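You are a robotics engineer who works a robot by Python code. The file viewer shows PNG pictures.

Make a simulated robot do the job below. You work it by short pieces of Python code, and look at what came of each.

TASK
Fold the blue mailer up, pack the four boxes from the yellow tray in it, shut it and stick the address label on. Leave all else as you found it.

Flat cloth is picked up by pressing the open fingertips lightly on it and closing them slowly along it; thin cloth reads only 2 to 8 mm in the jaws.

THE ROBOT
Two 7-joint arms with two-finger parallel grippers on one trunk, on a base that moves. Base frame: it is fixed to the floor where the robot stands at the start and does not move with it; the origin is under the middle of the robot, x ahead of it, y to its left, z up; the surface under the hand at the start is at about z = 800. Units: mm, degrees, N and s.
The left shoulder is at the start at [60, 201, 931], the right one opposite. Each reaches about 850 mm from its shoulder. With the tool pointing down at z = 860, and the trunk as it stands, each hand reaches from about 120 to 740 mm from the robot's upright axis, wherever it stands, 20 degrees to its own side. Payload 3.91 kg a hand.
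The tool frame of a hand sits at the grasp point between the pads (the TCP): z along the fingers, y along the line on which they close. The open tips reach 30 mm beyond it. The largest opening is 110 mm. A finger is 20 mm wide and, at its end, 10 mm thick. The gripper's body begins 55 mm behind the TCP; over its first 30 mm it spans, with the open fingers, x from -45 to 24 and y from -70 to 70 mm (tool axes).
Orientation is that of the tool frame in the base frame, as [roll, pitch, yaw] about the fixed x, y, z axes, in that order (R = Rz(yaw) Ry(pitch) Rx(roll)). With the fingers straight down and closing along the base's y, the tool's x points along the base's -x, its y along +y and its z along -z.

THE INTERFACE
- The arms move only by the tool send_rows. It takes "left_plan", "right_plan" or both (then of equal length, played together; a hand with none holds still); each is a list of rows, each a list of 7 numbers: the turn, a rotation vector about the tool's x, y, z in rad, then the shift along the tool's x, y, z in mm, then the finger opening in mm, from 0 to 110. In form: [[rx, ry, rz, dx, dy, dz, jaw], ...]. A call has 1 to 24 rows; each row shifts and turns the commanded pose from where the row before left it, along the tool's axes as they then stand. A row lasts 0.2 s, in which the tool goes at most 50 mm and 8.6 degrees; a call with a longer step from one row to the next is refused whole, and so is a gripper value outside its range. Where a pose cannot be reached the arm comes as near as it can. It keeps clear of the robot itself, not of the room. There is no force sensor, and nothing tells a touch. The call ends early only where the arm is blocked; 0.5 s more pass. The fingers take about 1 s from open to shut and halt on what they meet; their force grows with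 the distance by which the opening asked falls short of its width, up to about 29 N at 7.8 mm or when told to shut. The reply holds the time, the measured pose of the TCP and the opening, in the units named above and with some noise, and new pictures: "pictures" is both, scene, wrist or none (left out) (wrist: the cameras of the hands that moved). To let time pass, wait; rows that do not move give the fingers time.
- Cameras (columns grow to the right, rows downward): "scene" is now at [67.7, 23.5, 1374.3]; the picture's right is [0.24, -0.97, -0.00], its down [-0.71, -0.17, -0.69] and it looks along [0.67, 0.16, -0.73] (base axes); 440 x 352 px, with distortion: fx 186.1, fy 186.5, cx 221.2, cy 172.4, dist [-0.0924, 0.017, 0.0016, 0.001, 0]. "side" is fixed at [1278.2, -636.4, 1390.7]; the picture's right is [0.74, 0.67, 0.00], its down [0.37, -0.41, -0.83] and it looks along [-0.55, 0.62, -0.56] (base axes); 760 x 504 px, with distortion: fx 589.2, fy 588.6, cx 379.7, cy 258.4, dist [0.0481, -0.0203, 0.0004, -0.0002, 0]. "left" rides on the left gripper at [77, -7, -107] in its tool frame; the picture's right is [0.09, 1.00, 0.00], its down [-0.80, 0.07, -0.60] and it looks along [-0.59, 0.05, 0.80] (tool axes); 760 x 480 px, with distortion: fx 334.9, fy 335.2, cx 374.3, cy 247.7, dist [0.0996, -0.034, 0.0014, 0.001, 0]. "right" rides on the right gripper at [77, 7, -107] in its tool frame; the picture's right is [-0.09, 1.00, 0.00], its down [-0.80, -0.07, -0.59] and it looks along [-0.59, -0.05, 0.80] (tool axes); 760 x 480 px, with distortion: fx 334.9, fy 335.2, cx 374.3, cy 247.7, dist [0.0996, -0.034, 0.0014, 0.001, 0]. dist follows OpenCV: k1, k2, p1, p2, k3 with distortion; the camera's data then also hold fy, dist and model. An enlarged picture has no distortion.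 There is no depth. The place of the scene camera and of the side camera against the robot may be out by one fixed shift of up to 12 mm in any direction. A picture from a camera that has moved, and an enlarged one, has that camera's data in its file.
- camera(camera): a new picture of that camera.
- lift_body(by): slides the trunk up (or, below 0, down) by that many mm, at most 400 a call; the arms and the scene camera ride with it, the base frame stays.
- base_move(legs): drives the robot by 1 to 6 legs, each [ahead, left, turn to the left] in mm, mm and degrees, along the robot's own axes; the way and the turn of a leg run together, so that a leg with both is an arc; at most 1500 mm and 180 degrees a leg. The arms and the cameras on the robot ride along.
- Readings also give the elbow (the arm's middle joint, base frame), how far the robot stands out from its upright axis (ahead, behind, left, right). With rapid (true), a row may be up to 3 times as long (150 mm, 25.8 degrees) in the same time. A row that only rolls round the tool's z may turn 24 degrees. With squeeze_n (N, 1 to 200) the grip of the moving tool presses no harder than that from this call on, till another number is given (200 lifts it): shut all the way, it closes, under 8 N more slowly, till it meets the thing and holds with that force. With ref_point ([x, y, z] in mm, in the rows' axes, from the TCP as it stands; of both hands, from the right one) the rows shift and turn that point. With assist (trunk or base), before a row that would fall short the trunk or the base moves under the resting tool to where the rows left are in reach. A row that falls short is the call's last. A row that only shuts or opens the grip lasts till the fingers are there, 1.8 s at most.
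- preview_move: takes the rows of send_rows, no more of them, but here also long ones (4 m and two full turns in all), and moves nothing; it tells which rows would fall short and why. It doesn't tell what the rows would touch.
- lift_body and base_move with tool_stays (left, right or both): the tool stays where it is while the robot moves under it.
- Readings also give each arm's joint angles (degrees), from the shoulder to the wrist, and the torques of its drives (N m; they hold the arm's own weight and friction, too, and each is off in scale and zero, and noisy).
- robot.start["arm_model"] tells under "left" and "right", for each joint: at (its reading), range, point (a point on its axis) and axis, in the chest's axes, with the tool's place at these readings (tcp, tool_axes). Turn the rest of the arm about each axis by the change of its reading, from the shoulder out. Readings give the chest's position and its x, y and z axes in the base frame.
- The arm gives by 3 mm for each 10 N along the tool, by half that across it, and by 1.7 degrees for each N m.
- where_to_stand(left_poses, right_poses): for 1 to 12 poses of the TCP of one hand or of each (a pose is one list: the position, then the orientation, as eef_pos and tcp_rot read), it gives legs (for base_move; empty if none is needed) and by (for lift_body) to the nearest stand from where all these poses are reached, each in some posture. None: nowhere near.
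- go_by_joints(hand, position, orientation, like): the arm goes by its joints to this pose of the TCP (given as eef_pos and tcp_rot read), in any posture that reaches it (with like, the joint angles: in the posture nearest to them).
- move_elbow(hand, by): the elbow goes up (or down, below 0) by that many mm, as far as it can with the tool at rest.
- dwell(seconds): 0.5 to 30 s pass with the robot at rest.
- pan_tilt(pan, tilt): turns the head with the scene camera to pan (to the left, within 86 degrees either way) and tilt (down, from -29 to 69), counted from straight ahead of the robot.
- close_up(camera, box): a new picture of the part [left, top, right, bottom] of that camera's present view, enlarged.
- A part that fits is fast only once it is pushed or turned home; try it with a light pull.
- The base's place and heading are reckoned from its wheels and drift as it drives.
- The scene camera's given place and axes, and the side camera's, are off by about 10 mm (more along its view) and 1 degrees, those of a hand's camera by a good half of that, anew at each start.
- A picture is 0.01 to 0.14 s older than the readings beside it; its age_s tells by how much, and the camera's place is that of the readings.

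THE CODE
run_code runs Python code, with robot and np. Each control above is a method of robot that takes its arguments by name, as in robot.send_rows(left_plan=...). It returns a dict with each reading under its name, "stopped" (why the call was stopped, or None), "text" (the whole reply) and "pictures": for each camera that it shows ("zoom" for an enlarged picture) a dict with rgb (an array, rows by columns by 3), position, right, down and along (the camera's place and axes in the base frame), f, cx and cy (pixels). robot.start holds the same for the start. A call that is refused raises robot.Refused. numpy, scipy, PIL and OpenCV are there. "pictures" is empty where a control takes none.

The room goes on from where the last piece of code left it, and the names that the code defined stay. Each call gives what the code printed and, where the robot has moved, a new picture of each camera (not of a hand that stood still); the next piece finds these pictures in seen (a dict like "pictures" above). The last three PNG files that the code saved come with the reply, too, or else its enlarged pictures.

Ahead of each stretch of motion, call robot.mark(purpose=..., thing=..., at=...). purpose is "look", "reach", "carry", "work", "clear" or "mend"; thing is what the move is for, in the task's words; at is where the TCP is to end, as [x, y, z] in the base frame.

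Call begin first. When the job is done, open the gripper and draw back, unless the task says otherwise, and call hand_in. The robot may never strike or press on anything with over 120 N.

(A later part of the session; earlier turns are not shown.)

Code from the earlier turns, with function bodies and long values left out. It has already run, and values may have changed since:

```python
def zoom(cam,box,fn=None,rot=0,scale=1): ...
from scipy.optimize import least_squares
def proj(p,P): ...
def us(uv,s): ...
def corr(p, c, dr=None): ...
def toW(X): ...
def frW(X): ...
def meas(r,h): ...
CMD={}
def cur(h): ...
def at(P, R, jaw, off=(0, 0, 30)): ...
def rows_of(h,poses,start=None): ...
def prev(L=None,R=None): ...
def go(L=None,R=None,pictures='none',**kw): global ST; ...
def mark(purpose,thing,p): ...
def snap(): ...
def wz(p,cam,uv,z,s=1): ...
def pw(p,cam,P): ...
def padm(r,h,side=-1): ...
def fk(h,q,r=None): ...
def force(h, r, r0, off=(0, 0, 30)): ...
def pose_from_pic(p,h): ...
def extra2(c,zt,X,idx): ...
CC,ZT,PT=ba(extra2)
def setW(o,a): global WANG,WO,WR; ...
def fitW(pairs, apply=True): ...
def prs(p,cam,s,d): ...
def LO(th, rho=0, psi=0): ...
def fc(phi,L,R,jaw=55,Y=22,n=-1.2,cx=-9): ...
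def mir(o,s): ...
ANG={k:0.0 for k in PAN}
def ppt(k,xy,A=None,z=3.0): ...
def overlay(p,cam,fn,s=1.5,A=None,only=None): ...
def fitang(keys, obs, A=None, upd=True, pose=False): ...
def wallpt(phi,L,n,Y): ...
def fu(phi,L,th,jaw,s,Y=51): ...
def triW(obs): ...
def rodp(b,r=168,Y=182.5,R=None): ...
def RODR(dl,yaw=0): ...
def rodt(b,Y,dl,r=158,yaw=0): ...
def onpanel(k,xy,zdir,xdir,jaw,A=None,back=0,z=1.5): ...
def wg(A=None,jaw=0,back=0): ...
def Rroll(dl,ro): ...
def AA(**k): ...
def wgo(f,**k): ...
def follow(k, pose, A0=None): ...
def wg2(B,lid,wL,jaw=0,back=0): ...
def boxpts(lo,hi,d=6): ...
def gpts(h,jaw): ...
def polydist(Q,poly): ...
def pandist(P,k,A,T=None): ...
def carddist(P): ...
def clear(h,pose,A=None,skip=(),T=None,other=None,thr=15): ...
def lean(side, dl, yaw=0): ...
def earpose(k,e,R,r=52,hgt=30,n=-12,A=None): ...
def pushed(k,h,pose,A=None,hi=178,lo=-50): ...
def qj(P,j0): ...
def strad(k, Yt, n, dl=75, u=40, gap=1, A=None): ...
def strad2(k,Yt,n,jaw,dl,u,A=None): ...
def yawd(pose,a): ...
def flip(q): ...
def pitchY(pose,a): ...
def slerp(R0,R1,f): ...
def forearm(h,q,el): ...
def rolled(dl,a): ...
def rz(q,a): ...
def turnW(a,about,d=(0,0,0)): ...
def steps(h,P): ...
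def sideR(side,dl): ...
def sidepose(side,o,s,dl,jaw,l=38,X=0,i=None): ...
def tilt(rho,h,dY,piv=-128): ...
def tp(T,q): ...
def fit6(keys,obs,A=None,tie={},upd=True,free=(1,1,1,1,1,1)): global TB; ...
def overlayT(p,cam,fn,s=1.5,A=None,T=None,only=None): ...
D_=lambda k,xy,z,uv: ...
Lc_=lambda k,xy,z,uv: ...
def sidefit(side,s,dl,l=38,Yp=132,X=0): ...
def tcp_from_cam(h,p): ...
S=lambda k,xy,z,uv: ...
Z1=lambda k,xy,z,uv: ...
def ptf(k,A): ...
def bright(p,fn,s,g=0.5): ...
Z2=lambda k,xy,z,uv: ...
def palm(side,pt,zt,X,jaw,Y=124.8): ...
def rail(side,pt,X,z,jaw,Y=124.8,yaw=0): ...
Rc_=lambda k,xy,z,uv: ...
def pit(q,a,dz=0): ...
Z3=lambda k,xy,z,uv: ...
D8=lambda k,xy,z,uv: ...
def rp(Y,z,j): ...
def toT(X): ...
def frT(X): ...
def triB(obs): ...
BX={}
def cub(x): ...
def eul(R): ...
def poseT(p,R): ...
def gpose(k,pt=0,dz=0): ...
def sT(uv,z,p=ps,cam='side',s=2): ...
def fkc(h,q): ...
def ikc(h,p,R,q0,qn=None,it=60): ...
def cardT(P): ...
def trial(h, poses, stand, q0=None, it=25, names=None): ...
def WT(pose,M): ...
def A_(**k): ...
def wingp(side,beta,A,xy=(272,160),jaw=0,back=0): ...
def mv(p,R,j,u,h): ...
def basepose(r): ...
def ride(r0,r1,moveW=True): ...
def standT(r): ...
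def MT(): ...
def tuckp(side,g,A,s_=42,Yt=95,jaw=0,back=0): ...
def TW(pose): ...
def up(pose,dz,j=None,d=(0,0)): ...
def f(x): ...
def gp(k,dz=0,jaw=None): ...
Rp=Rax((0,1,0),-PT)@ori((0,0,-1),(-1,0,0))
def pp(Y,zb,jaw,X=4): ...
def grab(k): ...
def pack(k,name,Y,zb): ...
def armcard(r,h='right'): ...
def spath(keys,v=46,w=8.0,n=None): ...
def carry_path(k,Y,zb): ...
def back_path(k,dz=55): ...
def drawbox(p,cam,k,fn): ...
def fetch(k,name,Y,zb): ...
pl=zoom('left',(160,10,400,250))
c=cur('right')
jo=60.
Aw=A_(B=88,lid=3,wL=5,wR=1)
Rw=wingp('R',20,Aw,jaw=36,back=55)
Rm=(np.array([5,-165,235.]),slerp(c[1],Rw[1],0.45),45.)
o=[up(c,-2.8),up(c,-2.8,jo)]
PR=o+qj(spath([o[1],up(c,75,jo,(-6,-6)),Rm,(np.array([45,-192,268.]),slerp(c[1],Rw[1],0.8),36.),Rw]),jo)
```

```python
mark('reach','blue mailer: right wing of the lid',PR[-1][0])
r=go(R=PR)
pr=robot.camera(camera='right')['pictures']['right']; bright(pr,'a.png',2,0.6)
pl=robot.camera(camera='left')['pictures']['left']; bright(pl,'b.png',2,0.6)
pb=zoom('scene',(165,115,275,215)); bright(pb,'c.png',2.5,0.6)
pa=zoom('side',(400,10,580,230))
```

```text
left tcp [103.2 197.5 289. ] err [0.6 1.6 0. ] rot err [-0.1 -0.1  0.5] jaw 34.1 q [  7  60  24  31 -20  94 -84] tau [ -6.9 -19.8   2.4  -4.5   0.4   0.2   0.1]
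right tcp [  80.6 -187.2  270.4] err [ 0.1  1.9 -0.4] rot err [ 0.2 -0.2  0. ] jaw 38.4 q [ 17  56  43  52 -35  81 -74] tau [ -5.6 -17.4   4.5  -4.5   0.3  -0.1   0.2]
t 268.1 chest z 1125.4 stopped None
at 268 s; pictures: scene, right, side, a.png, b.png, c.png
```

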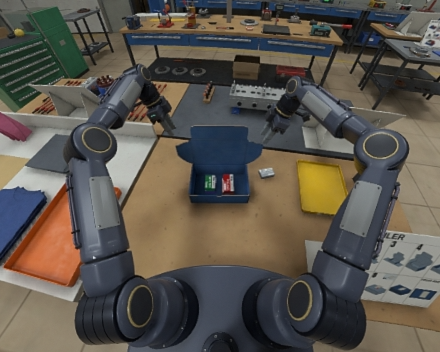

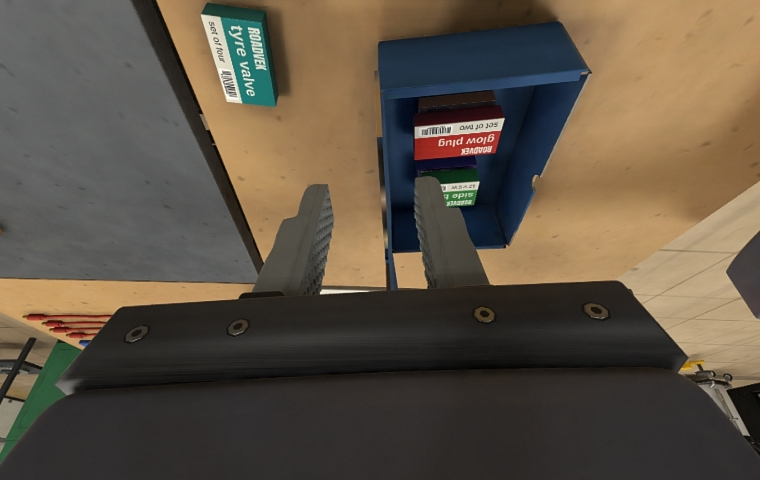

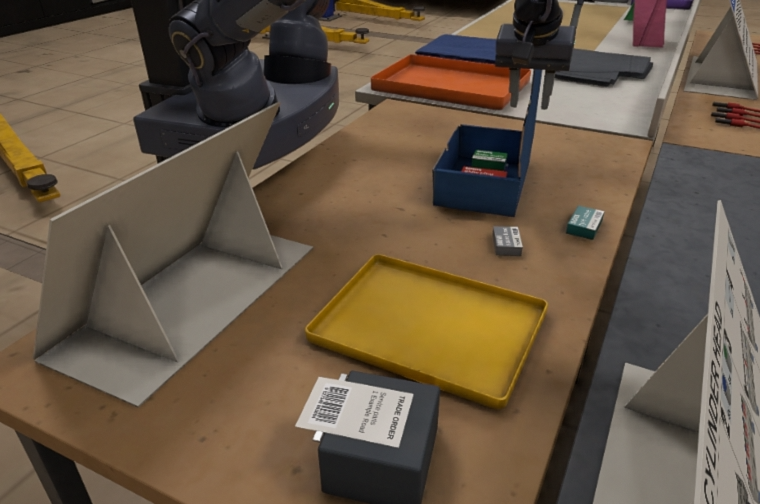

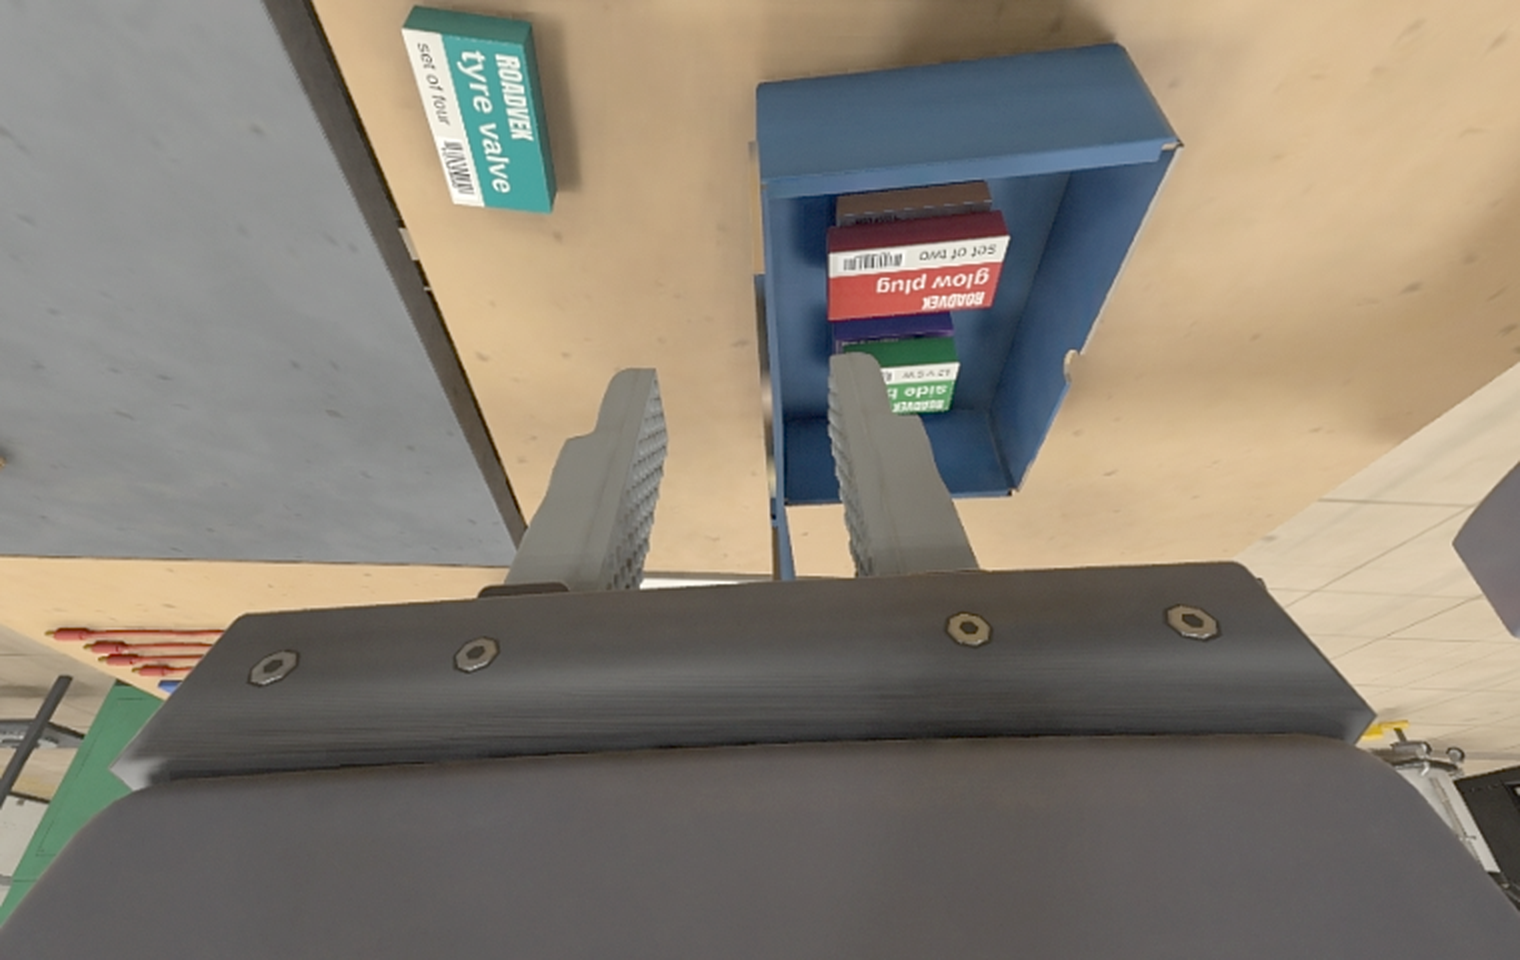

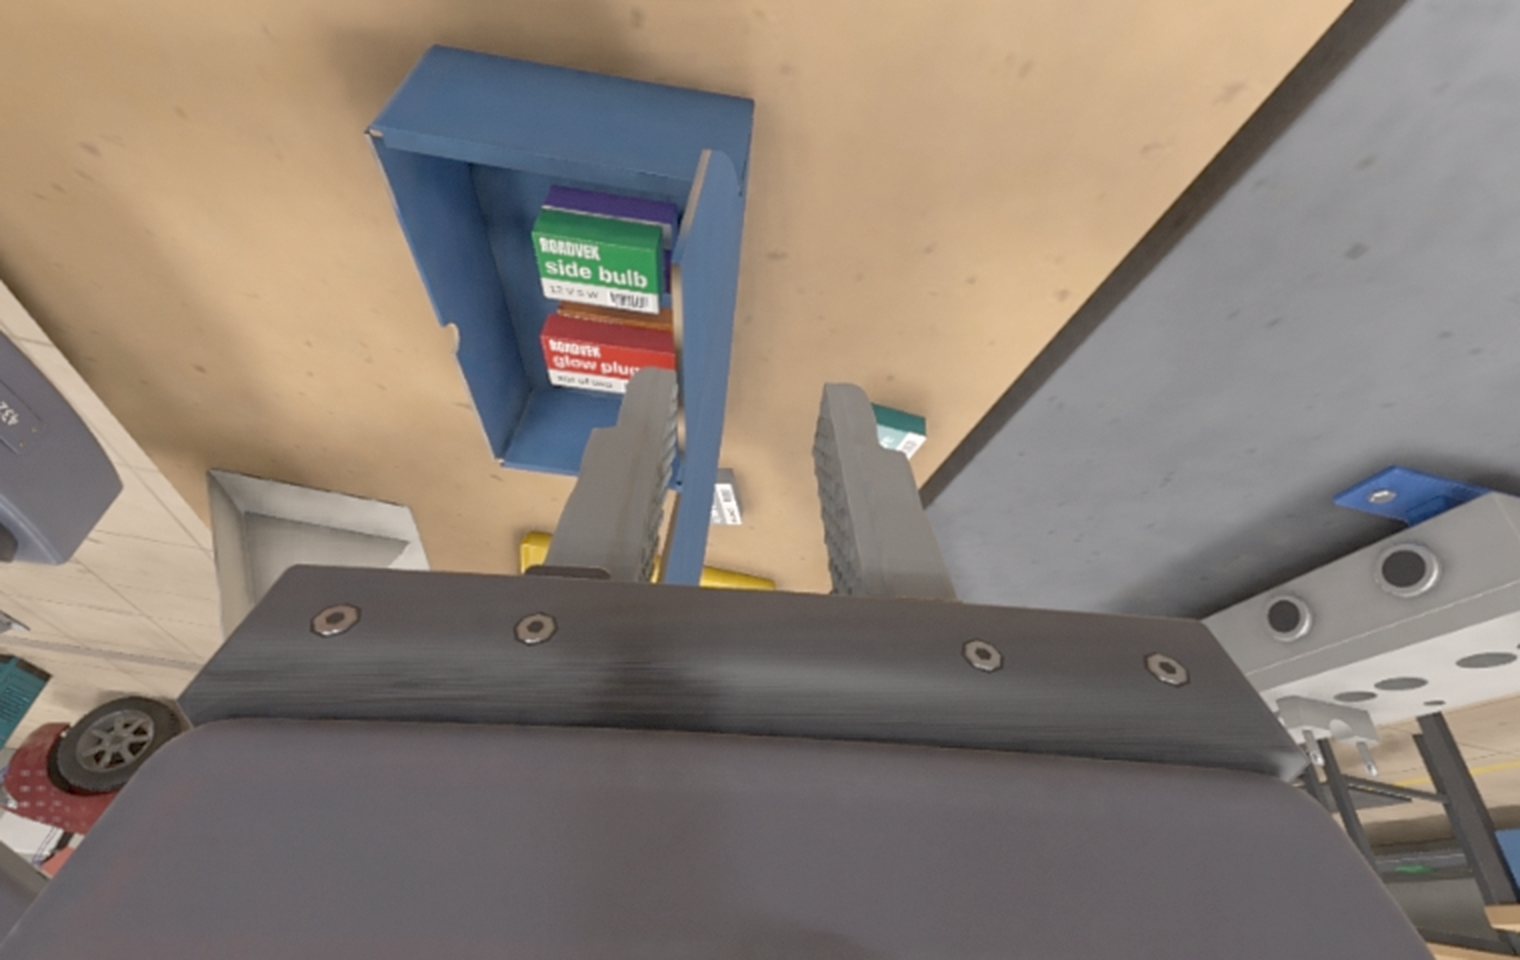

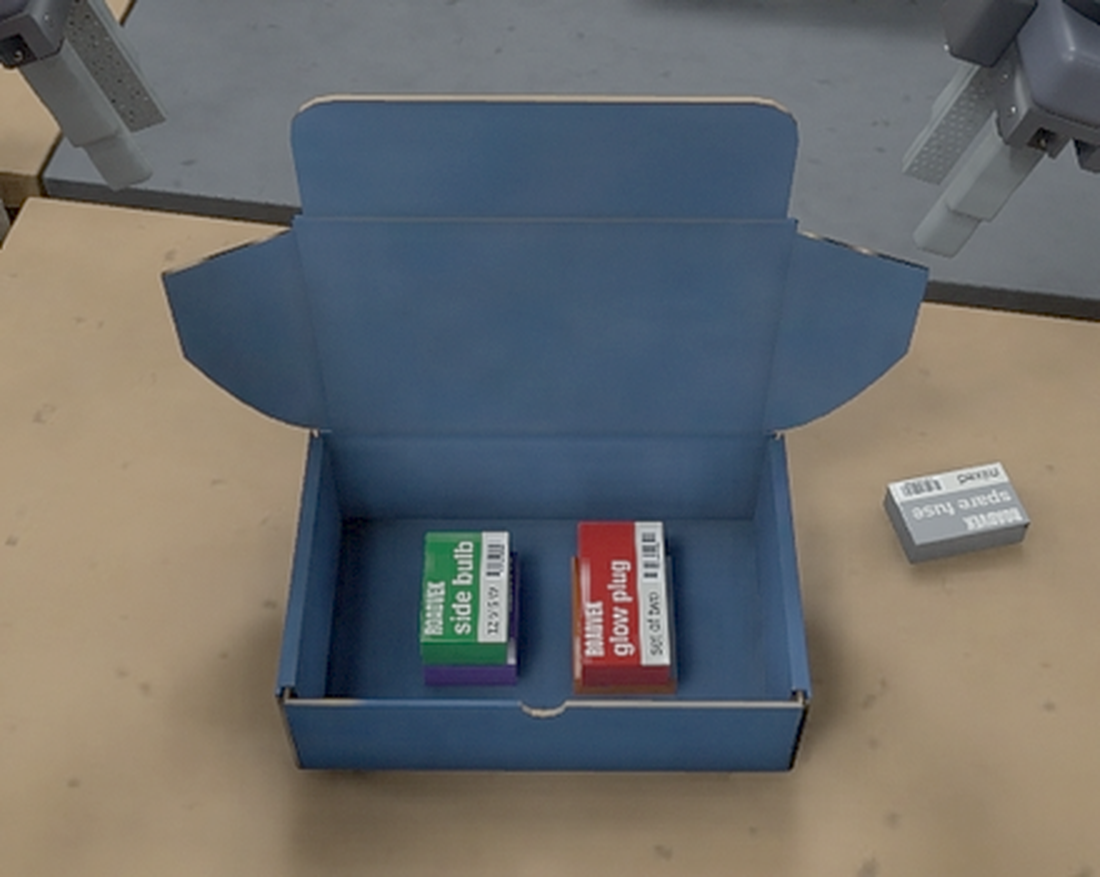

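```python
ANG.update(A_())
S2=lambda *a:(pb,'scene',2.5)+a
L2=lambda *a:(pl,'left',2)+a
R2=lambda *a:(pr,'right',2)+a
obs=[S2('wL',(286.4,184.2),3,(163,274)),S2('wL',(228,184.2),3,(184,356)),S2('wR',(286.4,-184.2),3,(927,269)),S2('wR',(228,-184.2),3,(909,352)),
S2('lid',(317.5,117.6),3,(295,219)),S2('lid',(317.5,-117.6),3,(796,219)),S2('tuck',(388,0),3,(546,101)),S2('F',(-157.7,125.5),1.5,(285,701)),S2('F',(-157.7,-125.5),1.5,(805,704)),
L2('wL',(286.4,184.2),1.5,(678,262)),L2('wL',(228,184.2),1.5,(708,150)),R2('wR',(286.4,-184.2),1.5,(758,274)),R2('wR',(228,-184.2),1.5,(753,142)),
L2('oL',(82.6,128),0,(754,100)),L2('oL',(-82.6,128),0,(436,46)),L2('oL',(-82.6,205.5),0,(367,130)),R2('oR',(82.6,-128),0,(757,85)),R2('oR',(-82.6,-128),0,(1118,44)),R2('oR',(-82.6,-205.5),0,(1181,141)),
L2('F',(-157.7,125.5),1.5,(372,137)),R2('F',(-157.7,-125.5),1.5,(1180,148)),L2('oR',(-82.6,-205.5),0,(497,463)),R2('oL',(-82.6,205.5),0,(1014,496))]
y=fit6(['F','lid','tuck','wL','wR'],obs,free=(1,1,0,0,0,1))
overlay(pr,'right','a.png',2); overlay(pa,'side','b.png',2)
```

```text
{'F': 88.5, 'lid': 2.5, 'tuck': 1.4, 'wL': 7.8, 'wR': 4.1} xyz,rpy [-1.4  1.7  0.   0.   0.  -0.6] 
res [1.2 1.1 3.1 2.7 1.1 0.8 1.1 1.2 1.8 1.  0.4 4.9 4.4 1.5 4.5 4.7 4.  3.4 3.7 4.4 4.2 1.2 2.6]
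at 268 s; pictures: a.png, b.png
```

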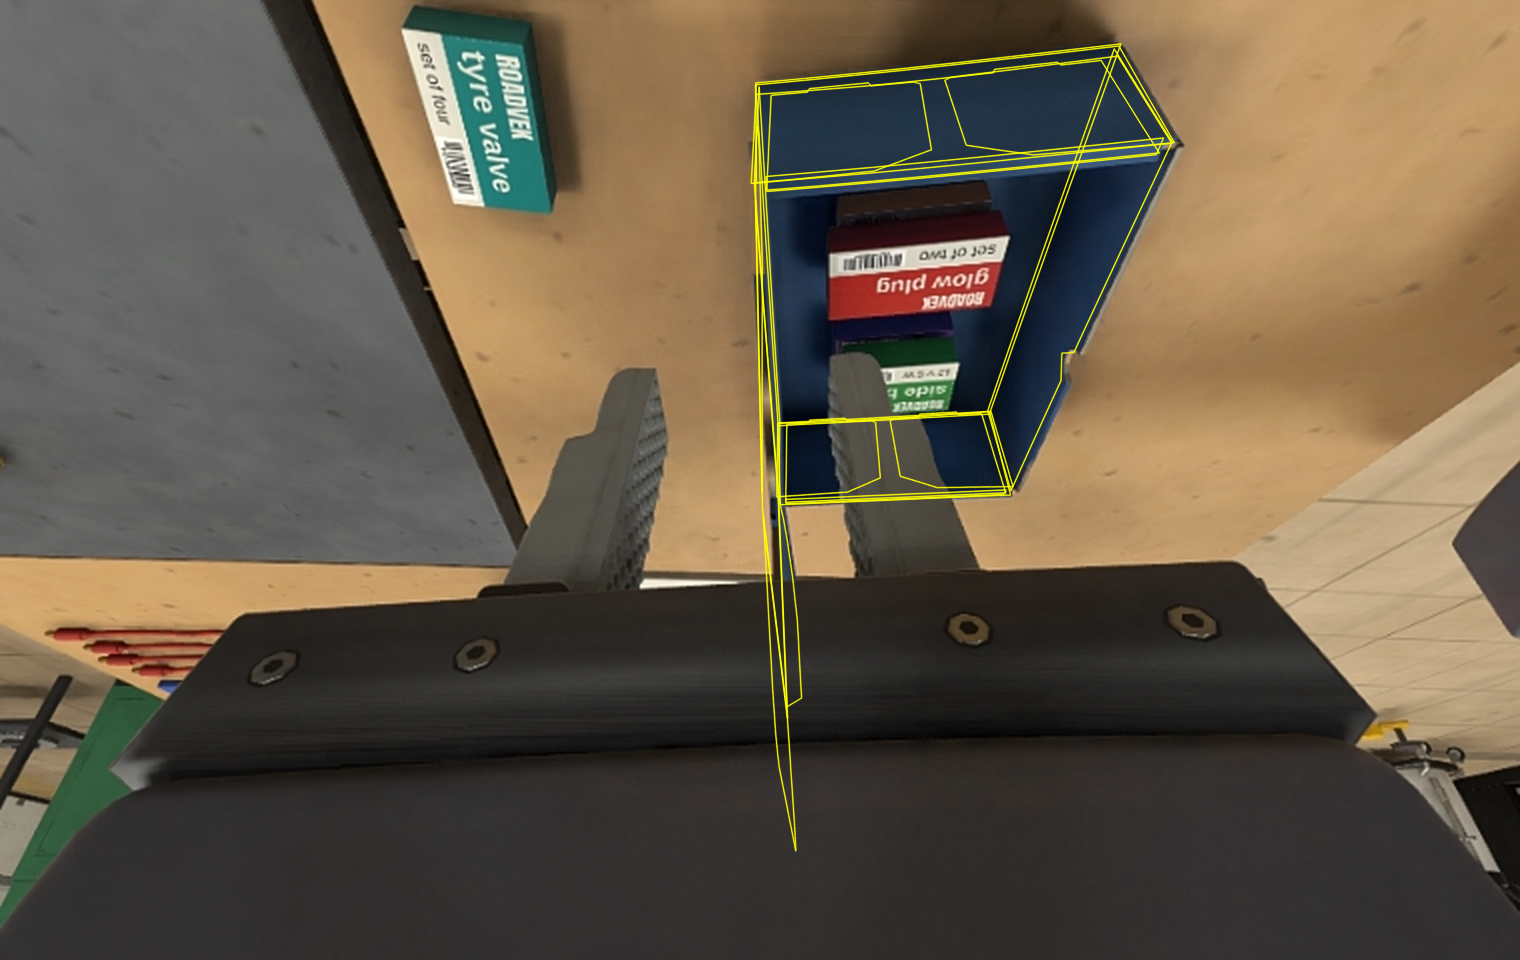

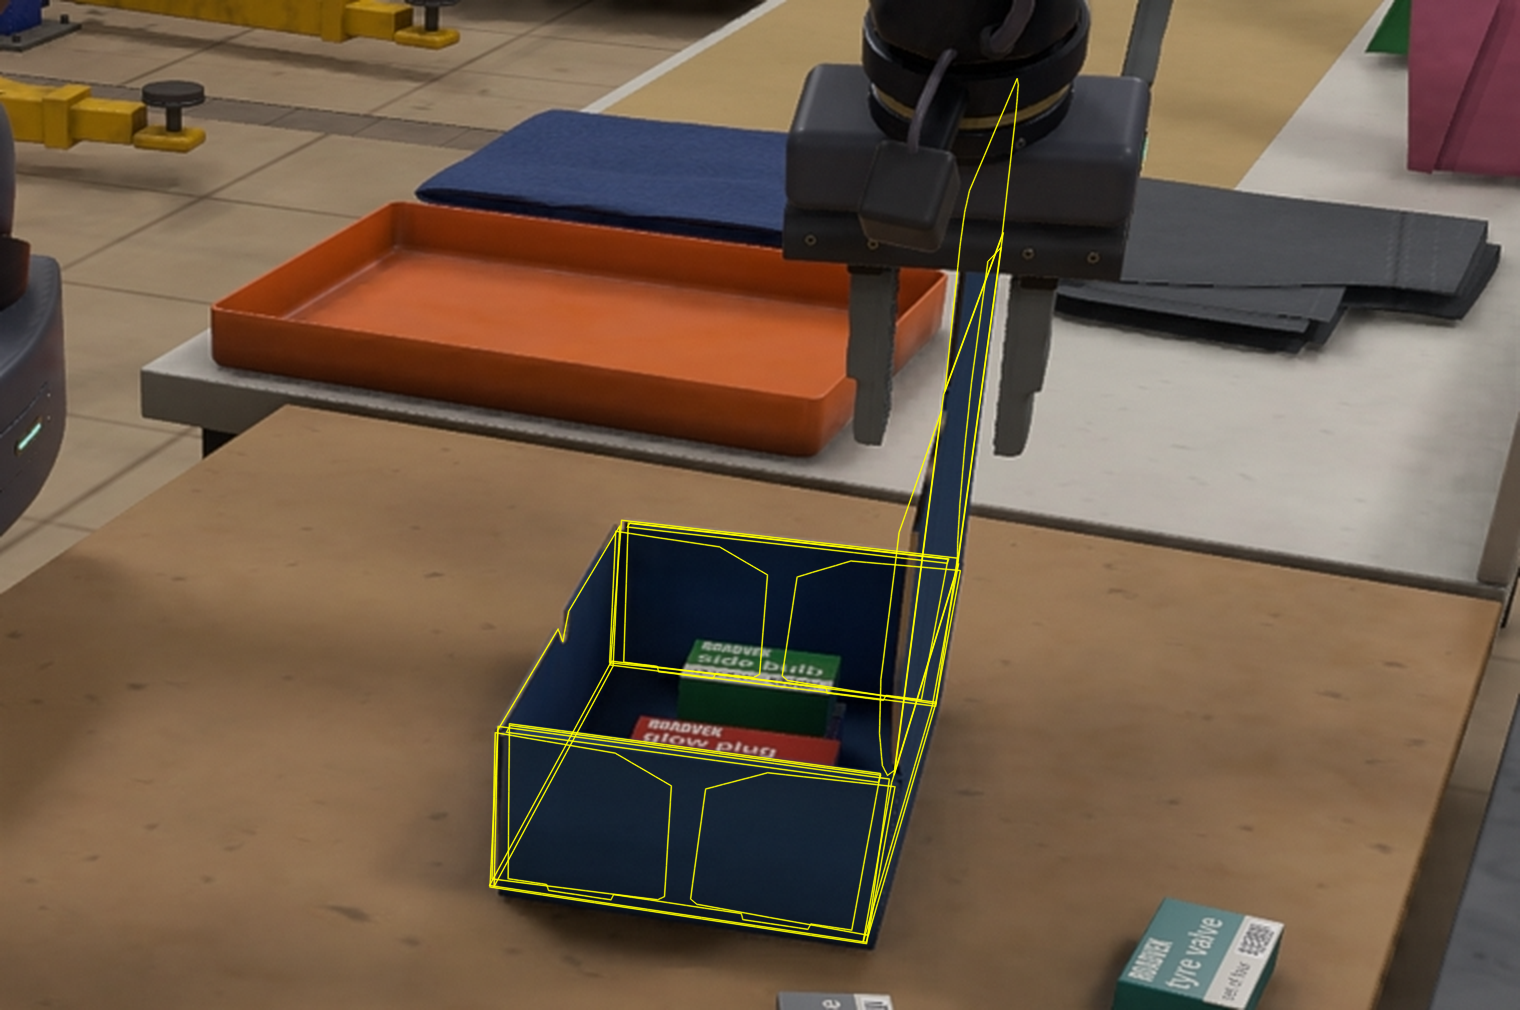

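```python
for h,p_,uvs in (('right',pr,[(653,368),(831,355)]),('left',pl,[(674,370),(826,383)])):
    q,Q,j=meas(r,h); print(h,(pw(p_,h,np.array([q+Q@[10,-j/2,30],q+Q@[10,j/2,30]]))+0.5)*2-0.5,uvs)
turnW(0.25,(0,125,0)); ANG.update(F=87.8,B=88.5,lid=2.0,tuck=1,wL=7.5,wR=1.5)
overlay(pl,'left','a.png',2)
be=15; XY=(271,162)
def W2(f,l,jaw=0):
    return [wingp(s,be,AA(**{'w'+s:(f if f is not None else ANG['w'+s]),'lid':l}),XY,jaw) for s in 'LR']
gL,gR=W2(None,ANG['lid'],34)
AP={}
for h,s,g in (('left','L',gL),('right','R',gR)):
    j=cur(h)[2]; pre=wingp(s,be,ANG,XY,j,back=42); g=(g[0],g[1],j)
    AP[h]=spath([cur(h),pre,g],v=22,n=6)+[(g[0],g[1],0.)]*2
    print(h,len(AP[h]),steps(h,AP[h]),[clear(h,q,thr=12)[:2] for q in AP[h][:-1]])
prev(AP['left'],AP['right'])
for f,l in ((50,0),(96,-1),(96,25),(96,55)):
    a,b=W2(f,l); A=AA(wL=f,wR=f,lid=l); print(f,l,a[0],clear('left',a,A,skip=(('f+','wL'),('f-','wL')),other=b,thr=25))
```

```text
right [[646.6 359.5]
 [817.9 347.6]] [(653, 368), (831, 355)]
left [[680.3 368.3]
 [822.6 379.5]] [(674, 370), (826, 383)]
left 8 (np.float64(4.0), np.float64(18.0)) [[], [], [], [], [], [], [(-1.5, 'f+', 'wL'), (-1.5, 'f-', 'wL')]]
right 8 (np.float64(3.2), np.float64(12.0)) [[], [], [], [], [], [], [(-1.5, 'f+', 'wR'), (-1.5, 'f-', 'wR')]]
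preview 8 every row is in reach
50 0 [ 48.2 151.1 219.9] [(24.5, 'body', 'tuck')]
96 -1 [ 38.8 112.1 221.1] [(18.7, 'body', 'tuck')]
96 25 [-19.7 112.1 186.5] [(18.7, 'body', 'tuck')]
96 55 [-60.5 112.1 119.7] [(17.8, 'f+', 'iL'), (17.8, 'f+', 'sL'), (18.7, 'body', 'tuck'), (19.3, 'f+', 'oL'), (21.2, 'f-', 'iL'), (21.2, 'f-', 'sL'), (24.0, 'f+', 'eFL')]
at 268 s; pictures: scene, side, a.png
```

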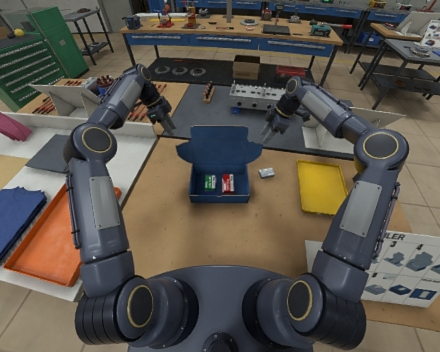

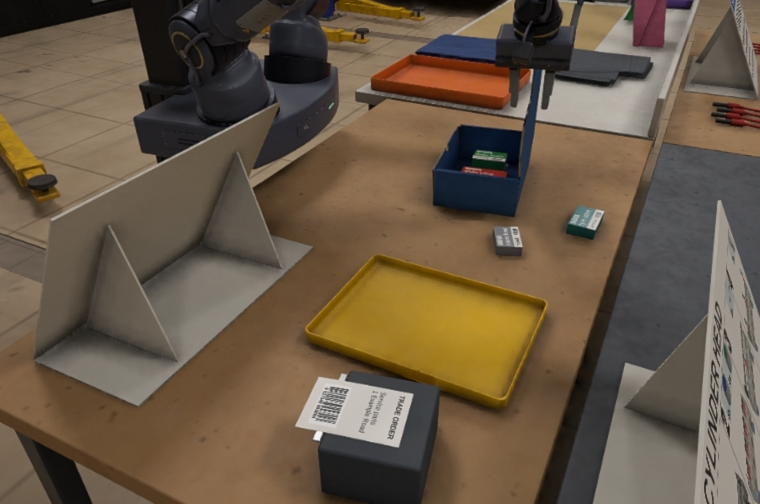

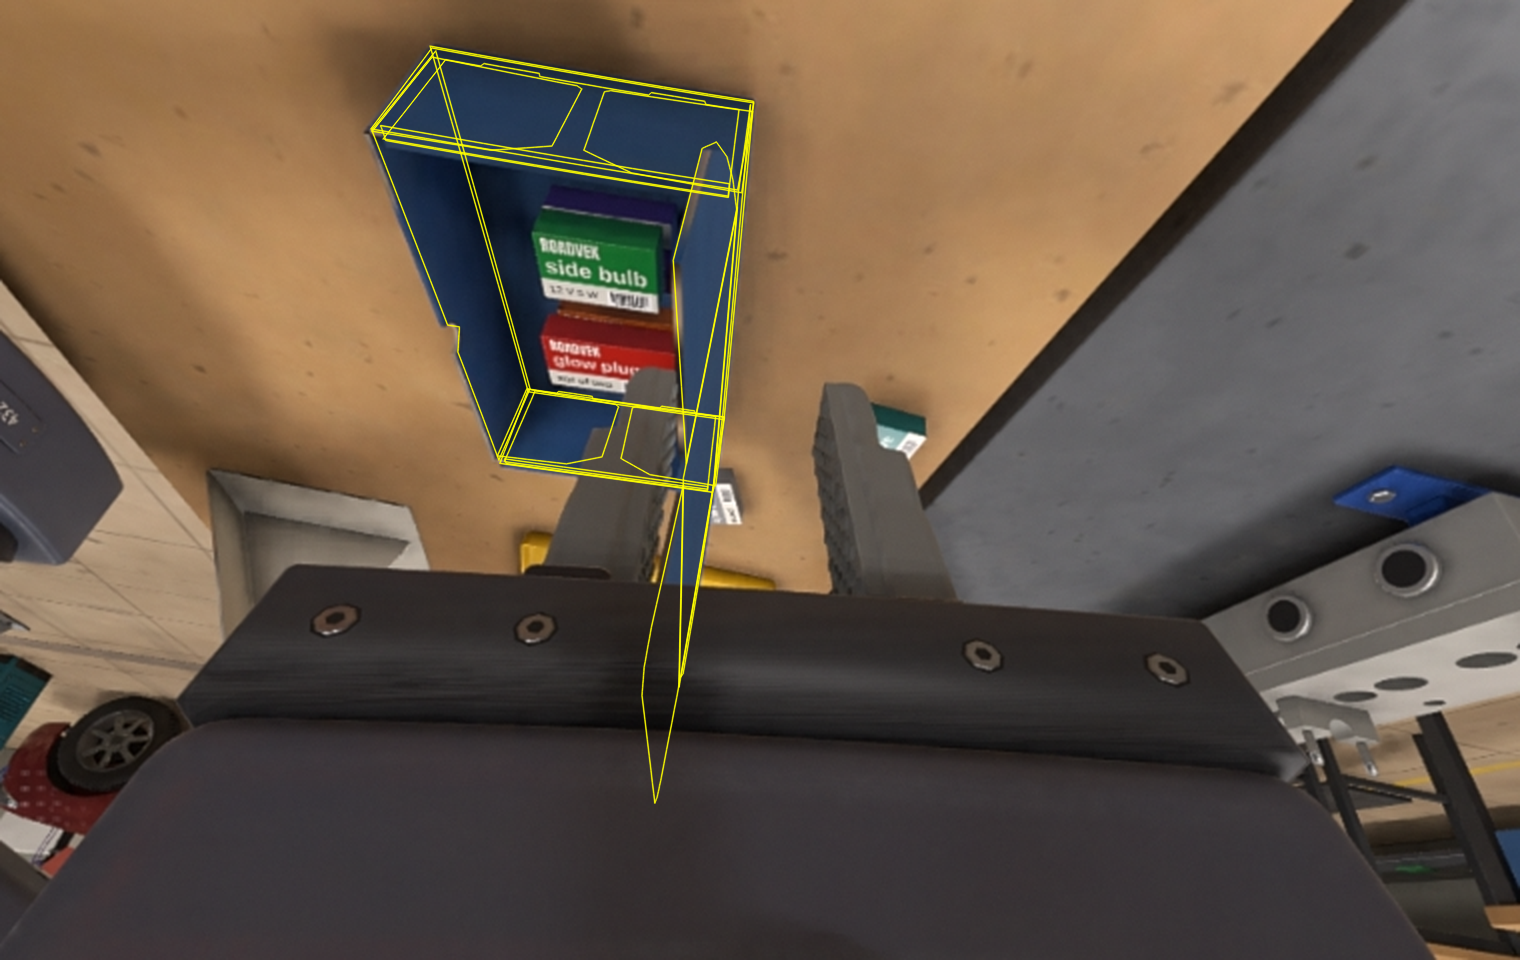

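```python
q,Q,j=meas(r,'right')
pts=[q+Q@[10,-j/2-1,30],q+Q@[10,j/2+1,30]]; uvs=[(653,368),(831,355)]
for o in obs:
    if o[1]=='right' and o[3][0]=='o': pts.append(ppt(o[3],o[4],ANG,o[5])[0]); uvs.append(o[6])
c0=CC['right'].copy()
def f(x): return np.r_[(proj(corr(pr,c0+x),frW(np.array(pts)))-us(uvs,2)).ravel(),x[:3]/1.5,x[3:]/0.4]
s=least_squares(f,np.zeros(6)); print(s.x,s.fun[:-6]); CC['right']=c0+s.x
y=fit6(['F','lid','tuck','wL','wR'],obs,free=(1,1,0,0,0,1))
gL,gR=W2(None,ANG['lid'],34)
for h,s,g in (('left','L',gL),('right','R',gR)):
    j=cur(h)[2]; pre=wingp(s,be,ANG,XY,j,back=42); g=(g[0],g[1],j)
    AP[h]=spath([cur(h),pre,g],v=22,n=6)+[(g[0],g[1],0.)]*2
mark('reach','blue mailer: both wings of the lid',AP['right'][-1][0])
r=go(AP['left'],AP['right'])
rW0=r
```

```text
[-1.8 -1.  -1.4  0.2 -0.2  0.1] [-0.2 -0.1  0.   0.  -0.1  0.2  1.7 -0.5 -1.5 -0.9 -0.5  1.6]
{'F': 88.2, 'lid': 2.1, 'tuck': 1.0, 'wL': 7.0, 'wR': 2.8} xyz,rpy [ 0.2 -0.7  0.   0.   0.  -0. ] 
res [1.2 1.2 2.  1.6 0.6 0.8 0.7 0.4 1.  0.7 0.1 1.4 0.5 1.1 3.3 3.6 0.7 2.3 2.1 3.3 2.3 2.2 1.5]
left tcp [ 77.1 171.3 219.2] err [0.6 1.9 0.3] rot err [-0.1 -0.2  0.3] jaw 1.7 q [  9  53  20  60 -23  68 -72] tau [ -6.2 -17.9   3.3  -5.1   0.2  -0.1   0.1]
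right tcp [  80.9 -168.5  218.5] err [ 0.5  1.2 -0.4] rot err [-0.1 -0.3  0.1] jaw 1.9 q [ 16  58  40  58 -40  74 -68] tau [ -6.5 -17.    4.7  -4.6   0.2  -0.1   0.2]
t 270.8 chest z 1124.4 stopped None
at 271 s; pictures: scene, right, left, side
```

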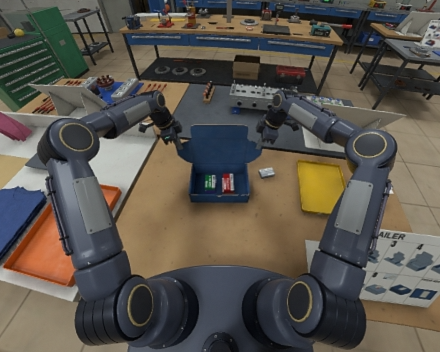

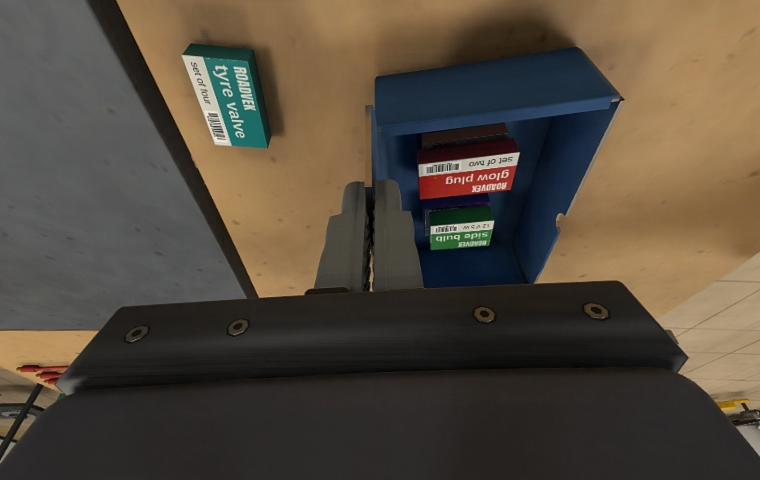

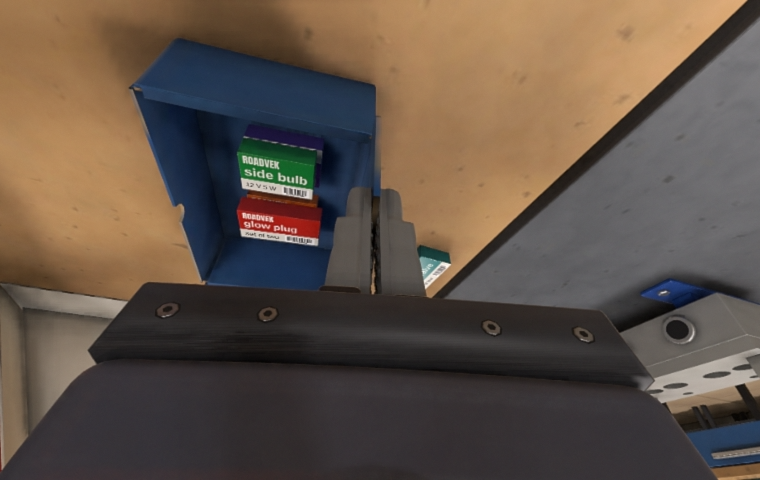

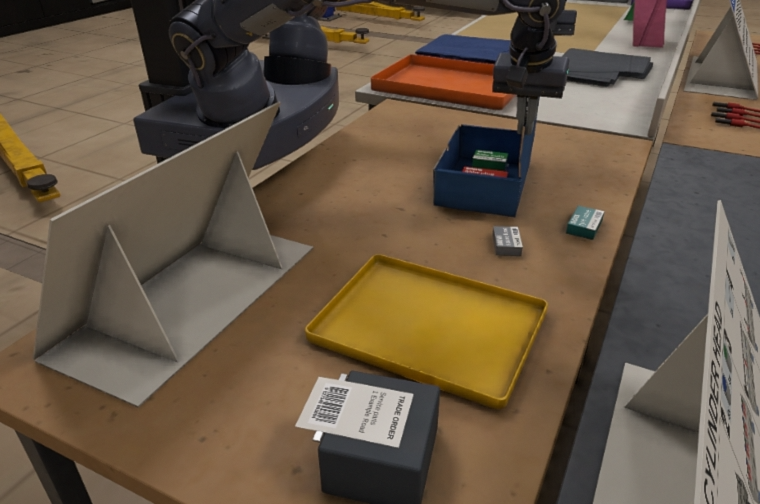

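```python
for h,e in (('left',(0,1.5,0.4)),('right',(0.7,1.0,-0.4))): CMD[h]=(CMD[h][0]+WR@np.array(e),CMD[h][1],CMD[h][2])
fL=follow('wL',cur('left')); fR=follow('wR',cur('right'))
n=14; k=np.minimum(1,np.minimum((np.arange(n)+1)/1.7,(n-np.arange(n))/1.7)); U=np.cumsum(k)/k.sum()
l0=ANG['lid']; wl,wr=ANG['wL'],ANG['wR']
PL=[fL(jaw=0,wL=wl+(96-wl)*u,lid=l0+(0-l0)*min(1,3*u)) for u in U]
PR=[fR(jaw=0,wR=wr+(96-wr)*u,lid=l0+(0-l0)*min(1,3*u)) for u in U]
print(steps('left',PL),steps('right',PR)); prev(PL,PR)
mark('work','blue mailer: fold the wings of the lid in',PR[-1][0])
r=go(PL,PR); ANG.update(wL=96,wR=96,lid=0)
print(toW(r['left_elbow']),toW(r['right_elbow']))
pr=robot.camera(camera='right')['pictures']['right']; bright(pr,'a.png',1.5,0.6)
pl=robot.camera(camera='left')['pictures']['left']; bright(pl,'b.png',1.5,0.6)
pb=zoom('scene',(165,115,275,215)); bright(pb,'c.png',2.5,0.6)
```

```text
(np.float64(6.8), np.float64(6.3)) (np.float64(7.1), np.float64(6.3))
preview 14 every row is in reach
left tcp [ 34.9 111.9 222.1] err [ 0.  -0.2  1.4] rot err [-0.  -0.2  0.1] jaw 1.7 q [-20  45 -10  81 -23  48  32] tau [ -4.8 -15.9   0.8  -5.4  -0.2  -0.2   0.2]
right tcp [  37.3 -112.   220.8] err [0.  0.9 1. ] rot err [ 0.  -0.2  0.3] jaw 2.2 q [ -8  46  11  80 -41  54  44] tau [ -3.5 -13.6   2.5  -5.   -0.1   0.    0.3]
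t 274.1 chest z 1123.9 stopped None
[-267.4  201.2  577.7] [-252.9 -256.8  556.7]
at 274 s; pictures: scene, right, left, side, a.png, b.png, c.png
```

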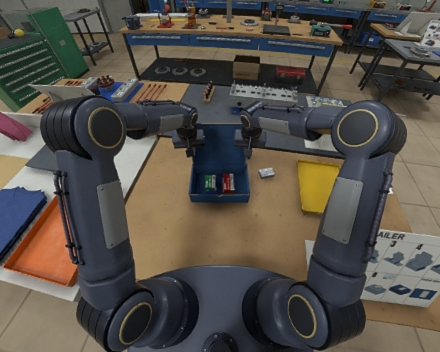

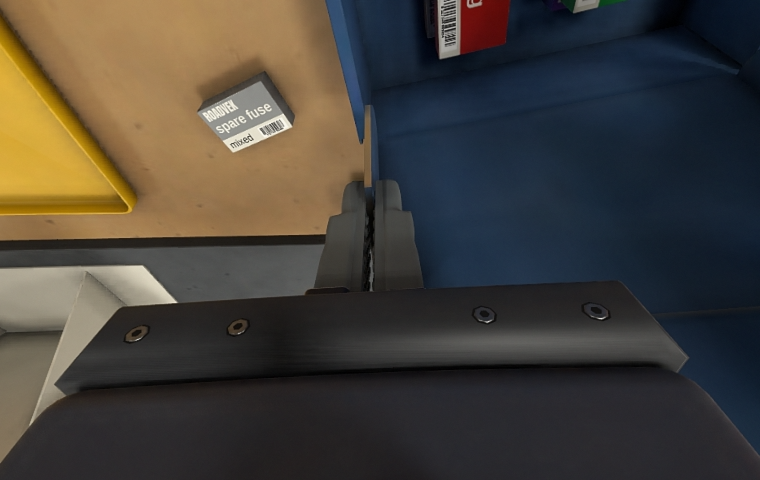

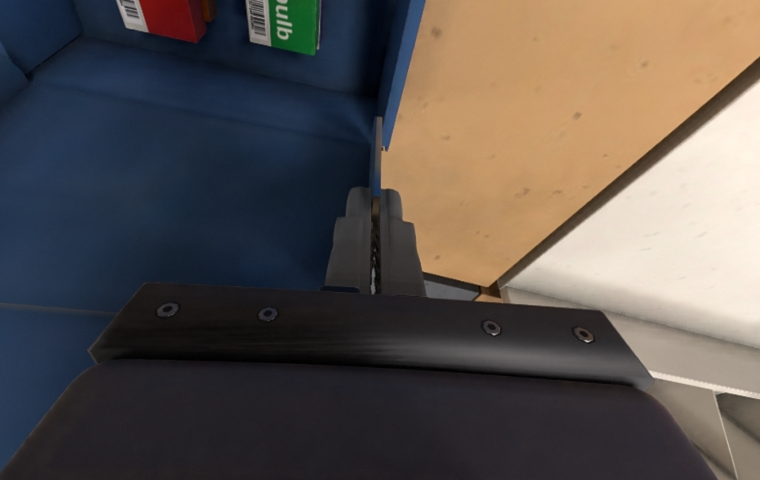

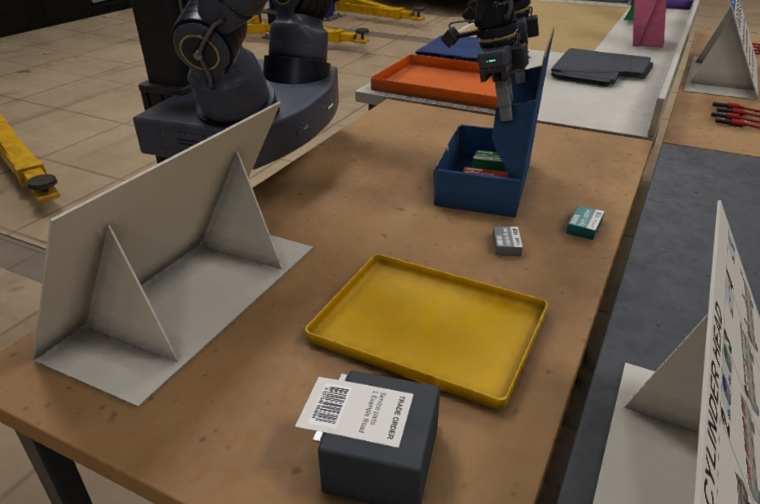

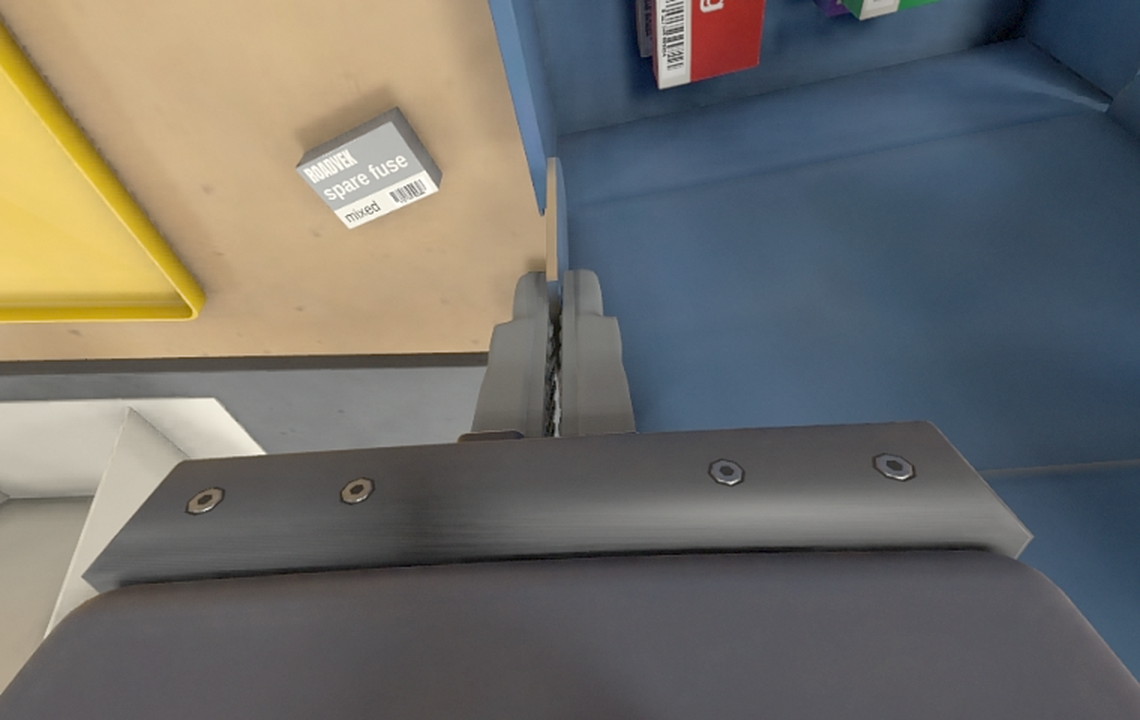

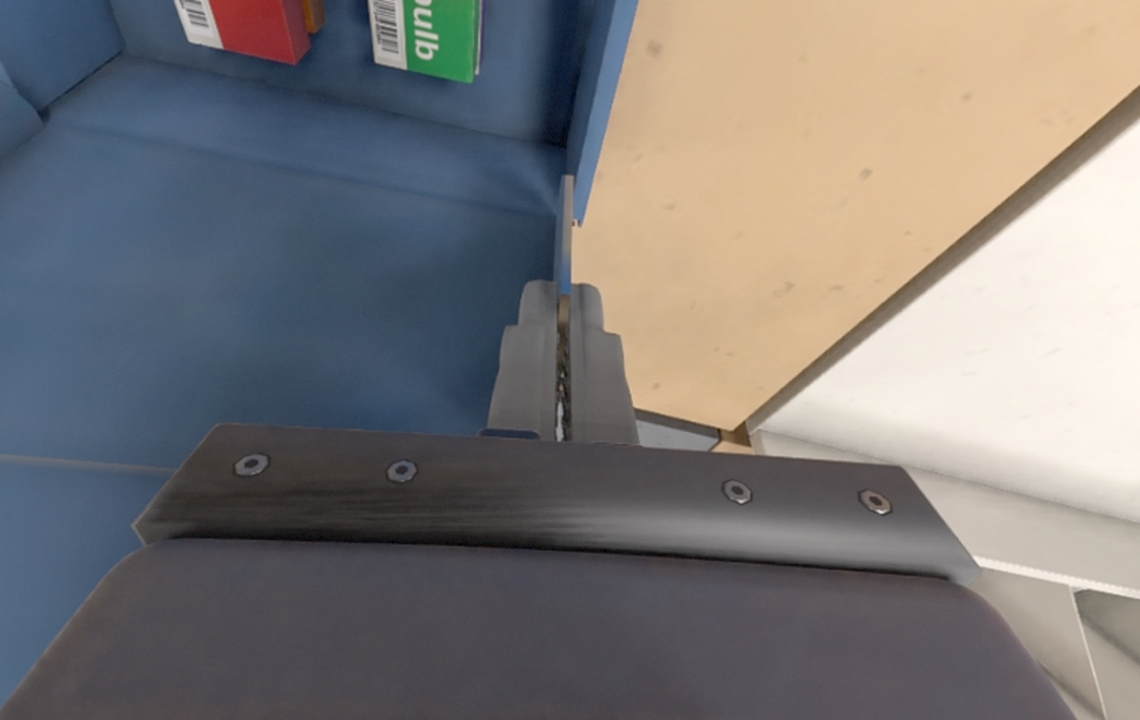

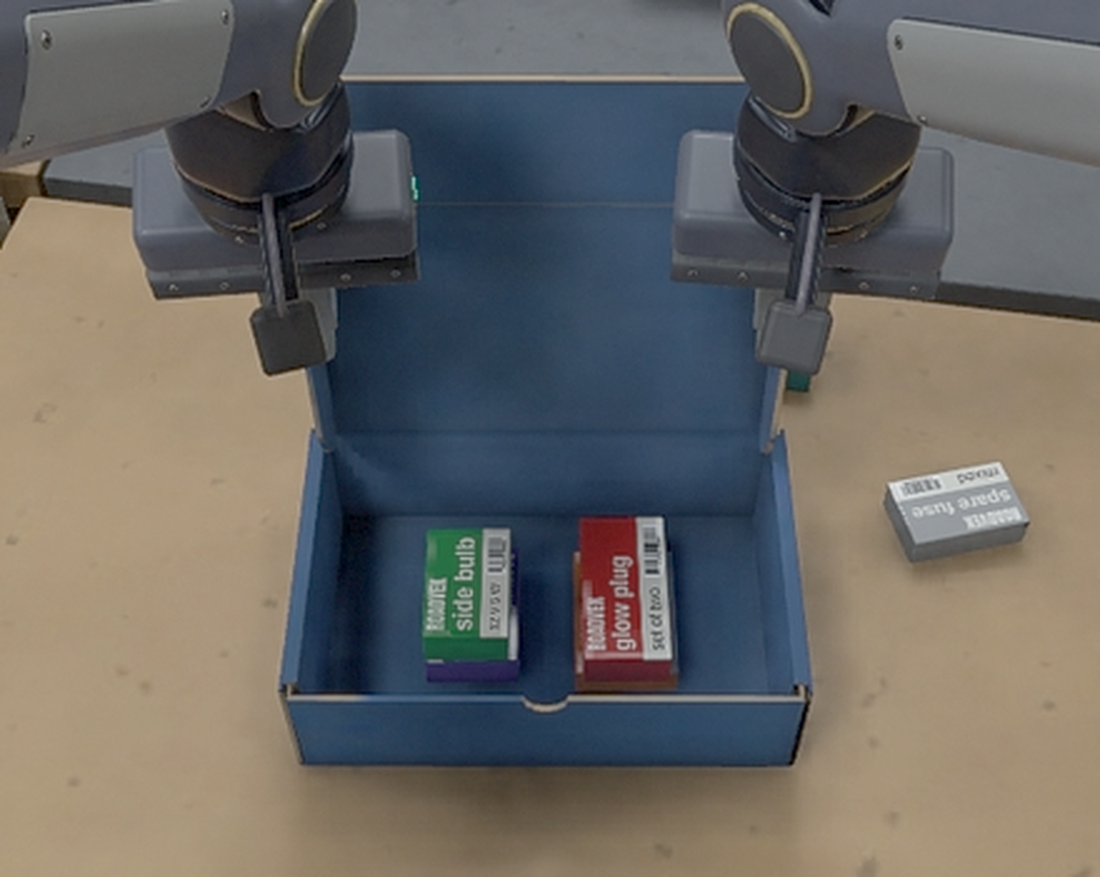

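```python
n=11; k=np.minimum(1,np.minimum((np.arange(n)+1)/2.,(n-np.arange(n))/2.)); U=np.cumsum(k)/k.sum()
PL=[up(fL(jaw=0,wL=96,lid=55*u),-1.5*min(1,3*u)) for u in U]
PR=[up(fR(jaw=0,wR=96,lid=55*u),-1.5*min(1,3*u)) for u in U]
print(steps('left',PL),steps('right',PR)); 
t=robot.preview_move(left_plan=rows_of('left',PL),right_plan=rows_of('right',PR))['text']; print(t)
if 'every row' in t:
    r0=r
    mark('work','blue mailer: lower the lid with its wings inside',PR[-1][0])
    r=go(PL,PR); ANG.update(lid=55)
    print(toW(r['left_elbow']),toW(r['right_elbow']))
    pr=robot.camera(camera='right')['pictures']['right']; bright(pr,'a.png',1.5,0.6)
    pl=robot.camera(camera='left')['pictures']['left']; bright(pl,'b.png',1.5,0.6)
    pa=zoom('side',(380,60,560,230)); bright(pa,'c.png',2,0.7)
```

```text
(np.float64(5.5), np.float64(14.8)) (np.float64(5.5), np.float64(14.7))
every row is in reach
left tcp [-61.6 110.1 120.1] err [ 0.2 -2.1  2.8] rot err [ 0.  -0.5  0.2] jaw 1.7 q [-65  94 -54 128  20 -57  56] tau [ -2.4 -10.7  -2.9   1.9   0.7   0.    0.2]
right tcp [ -59.9 -113.5  119.1] err [-0.2 -0.6  0.3] rot err [-0.2 -0.6  0.2] jaw 1.8 q [  -7   64    4  127 -161   83  164] tau [ -4.3 -11.9   2.2  -0.5   0.    0.6   0.2]
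t 277.1 chest z 1124.9 stopped None
[-350.2 -101.5  412.8] [-186.9 -220.4  476. ]
at 277 s; pictures: scene, right, left, side, a.png, b.png, c.png
```

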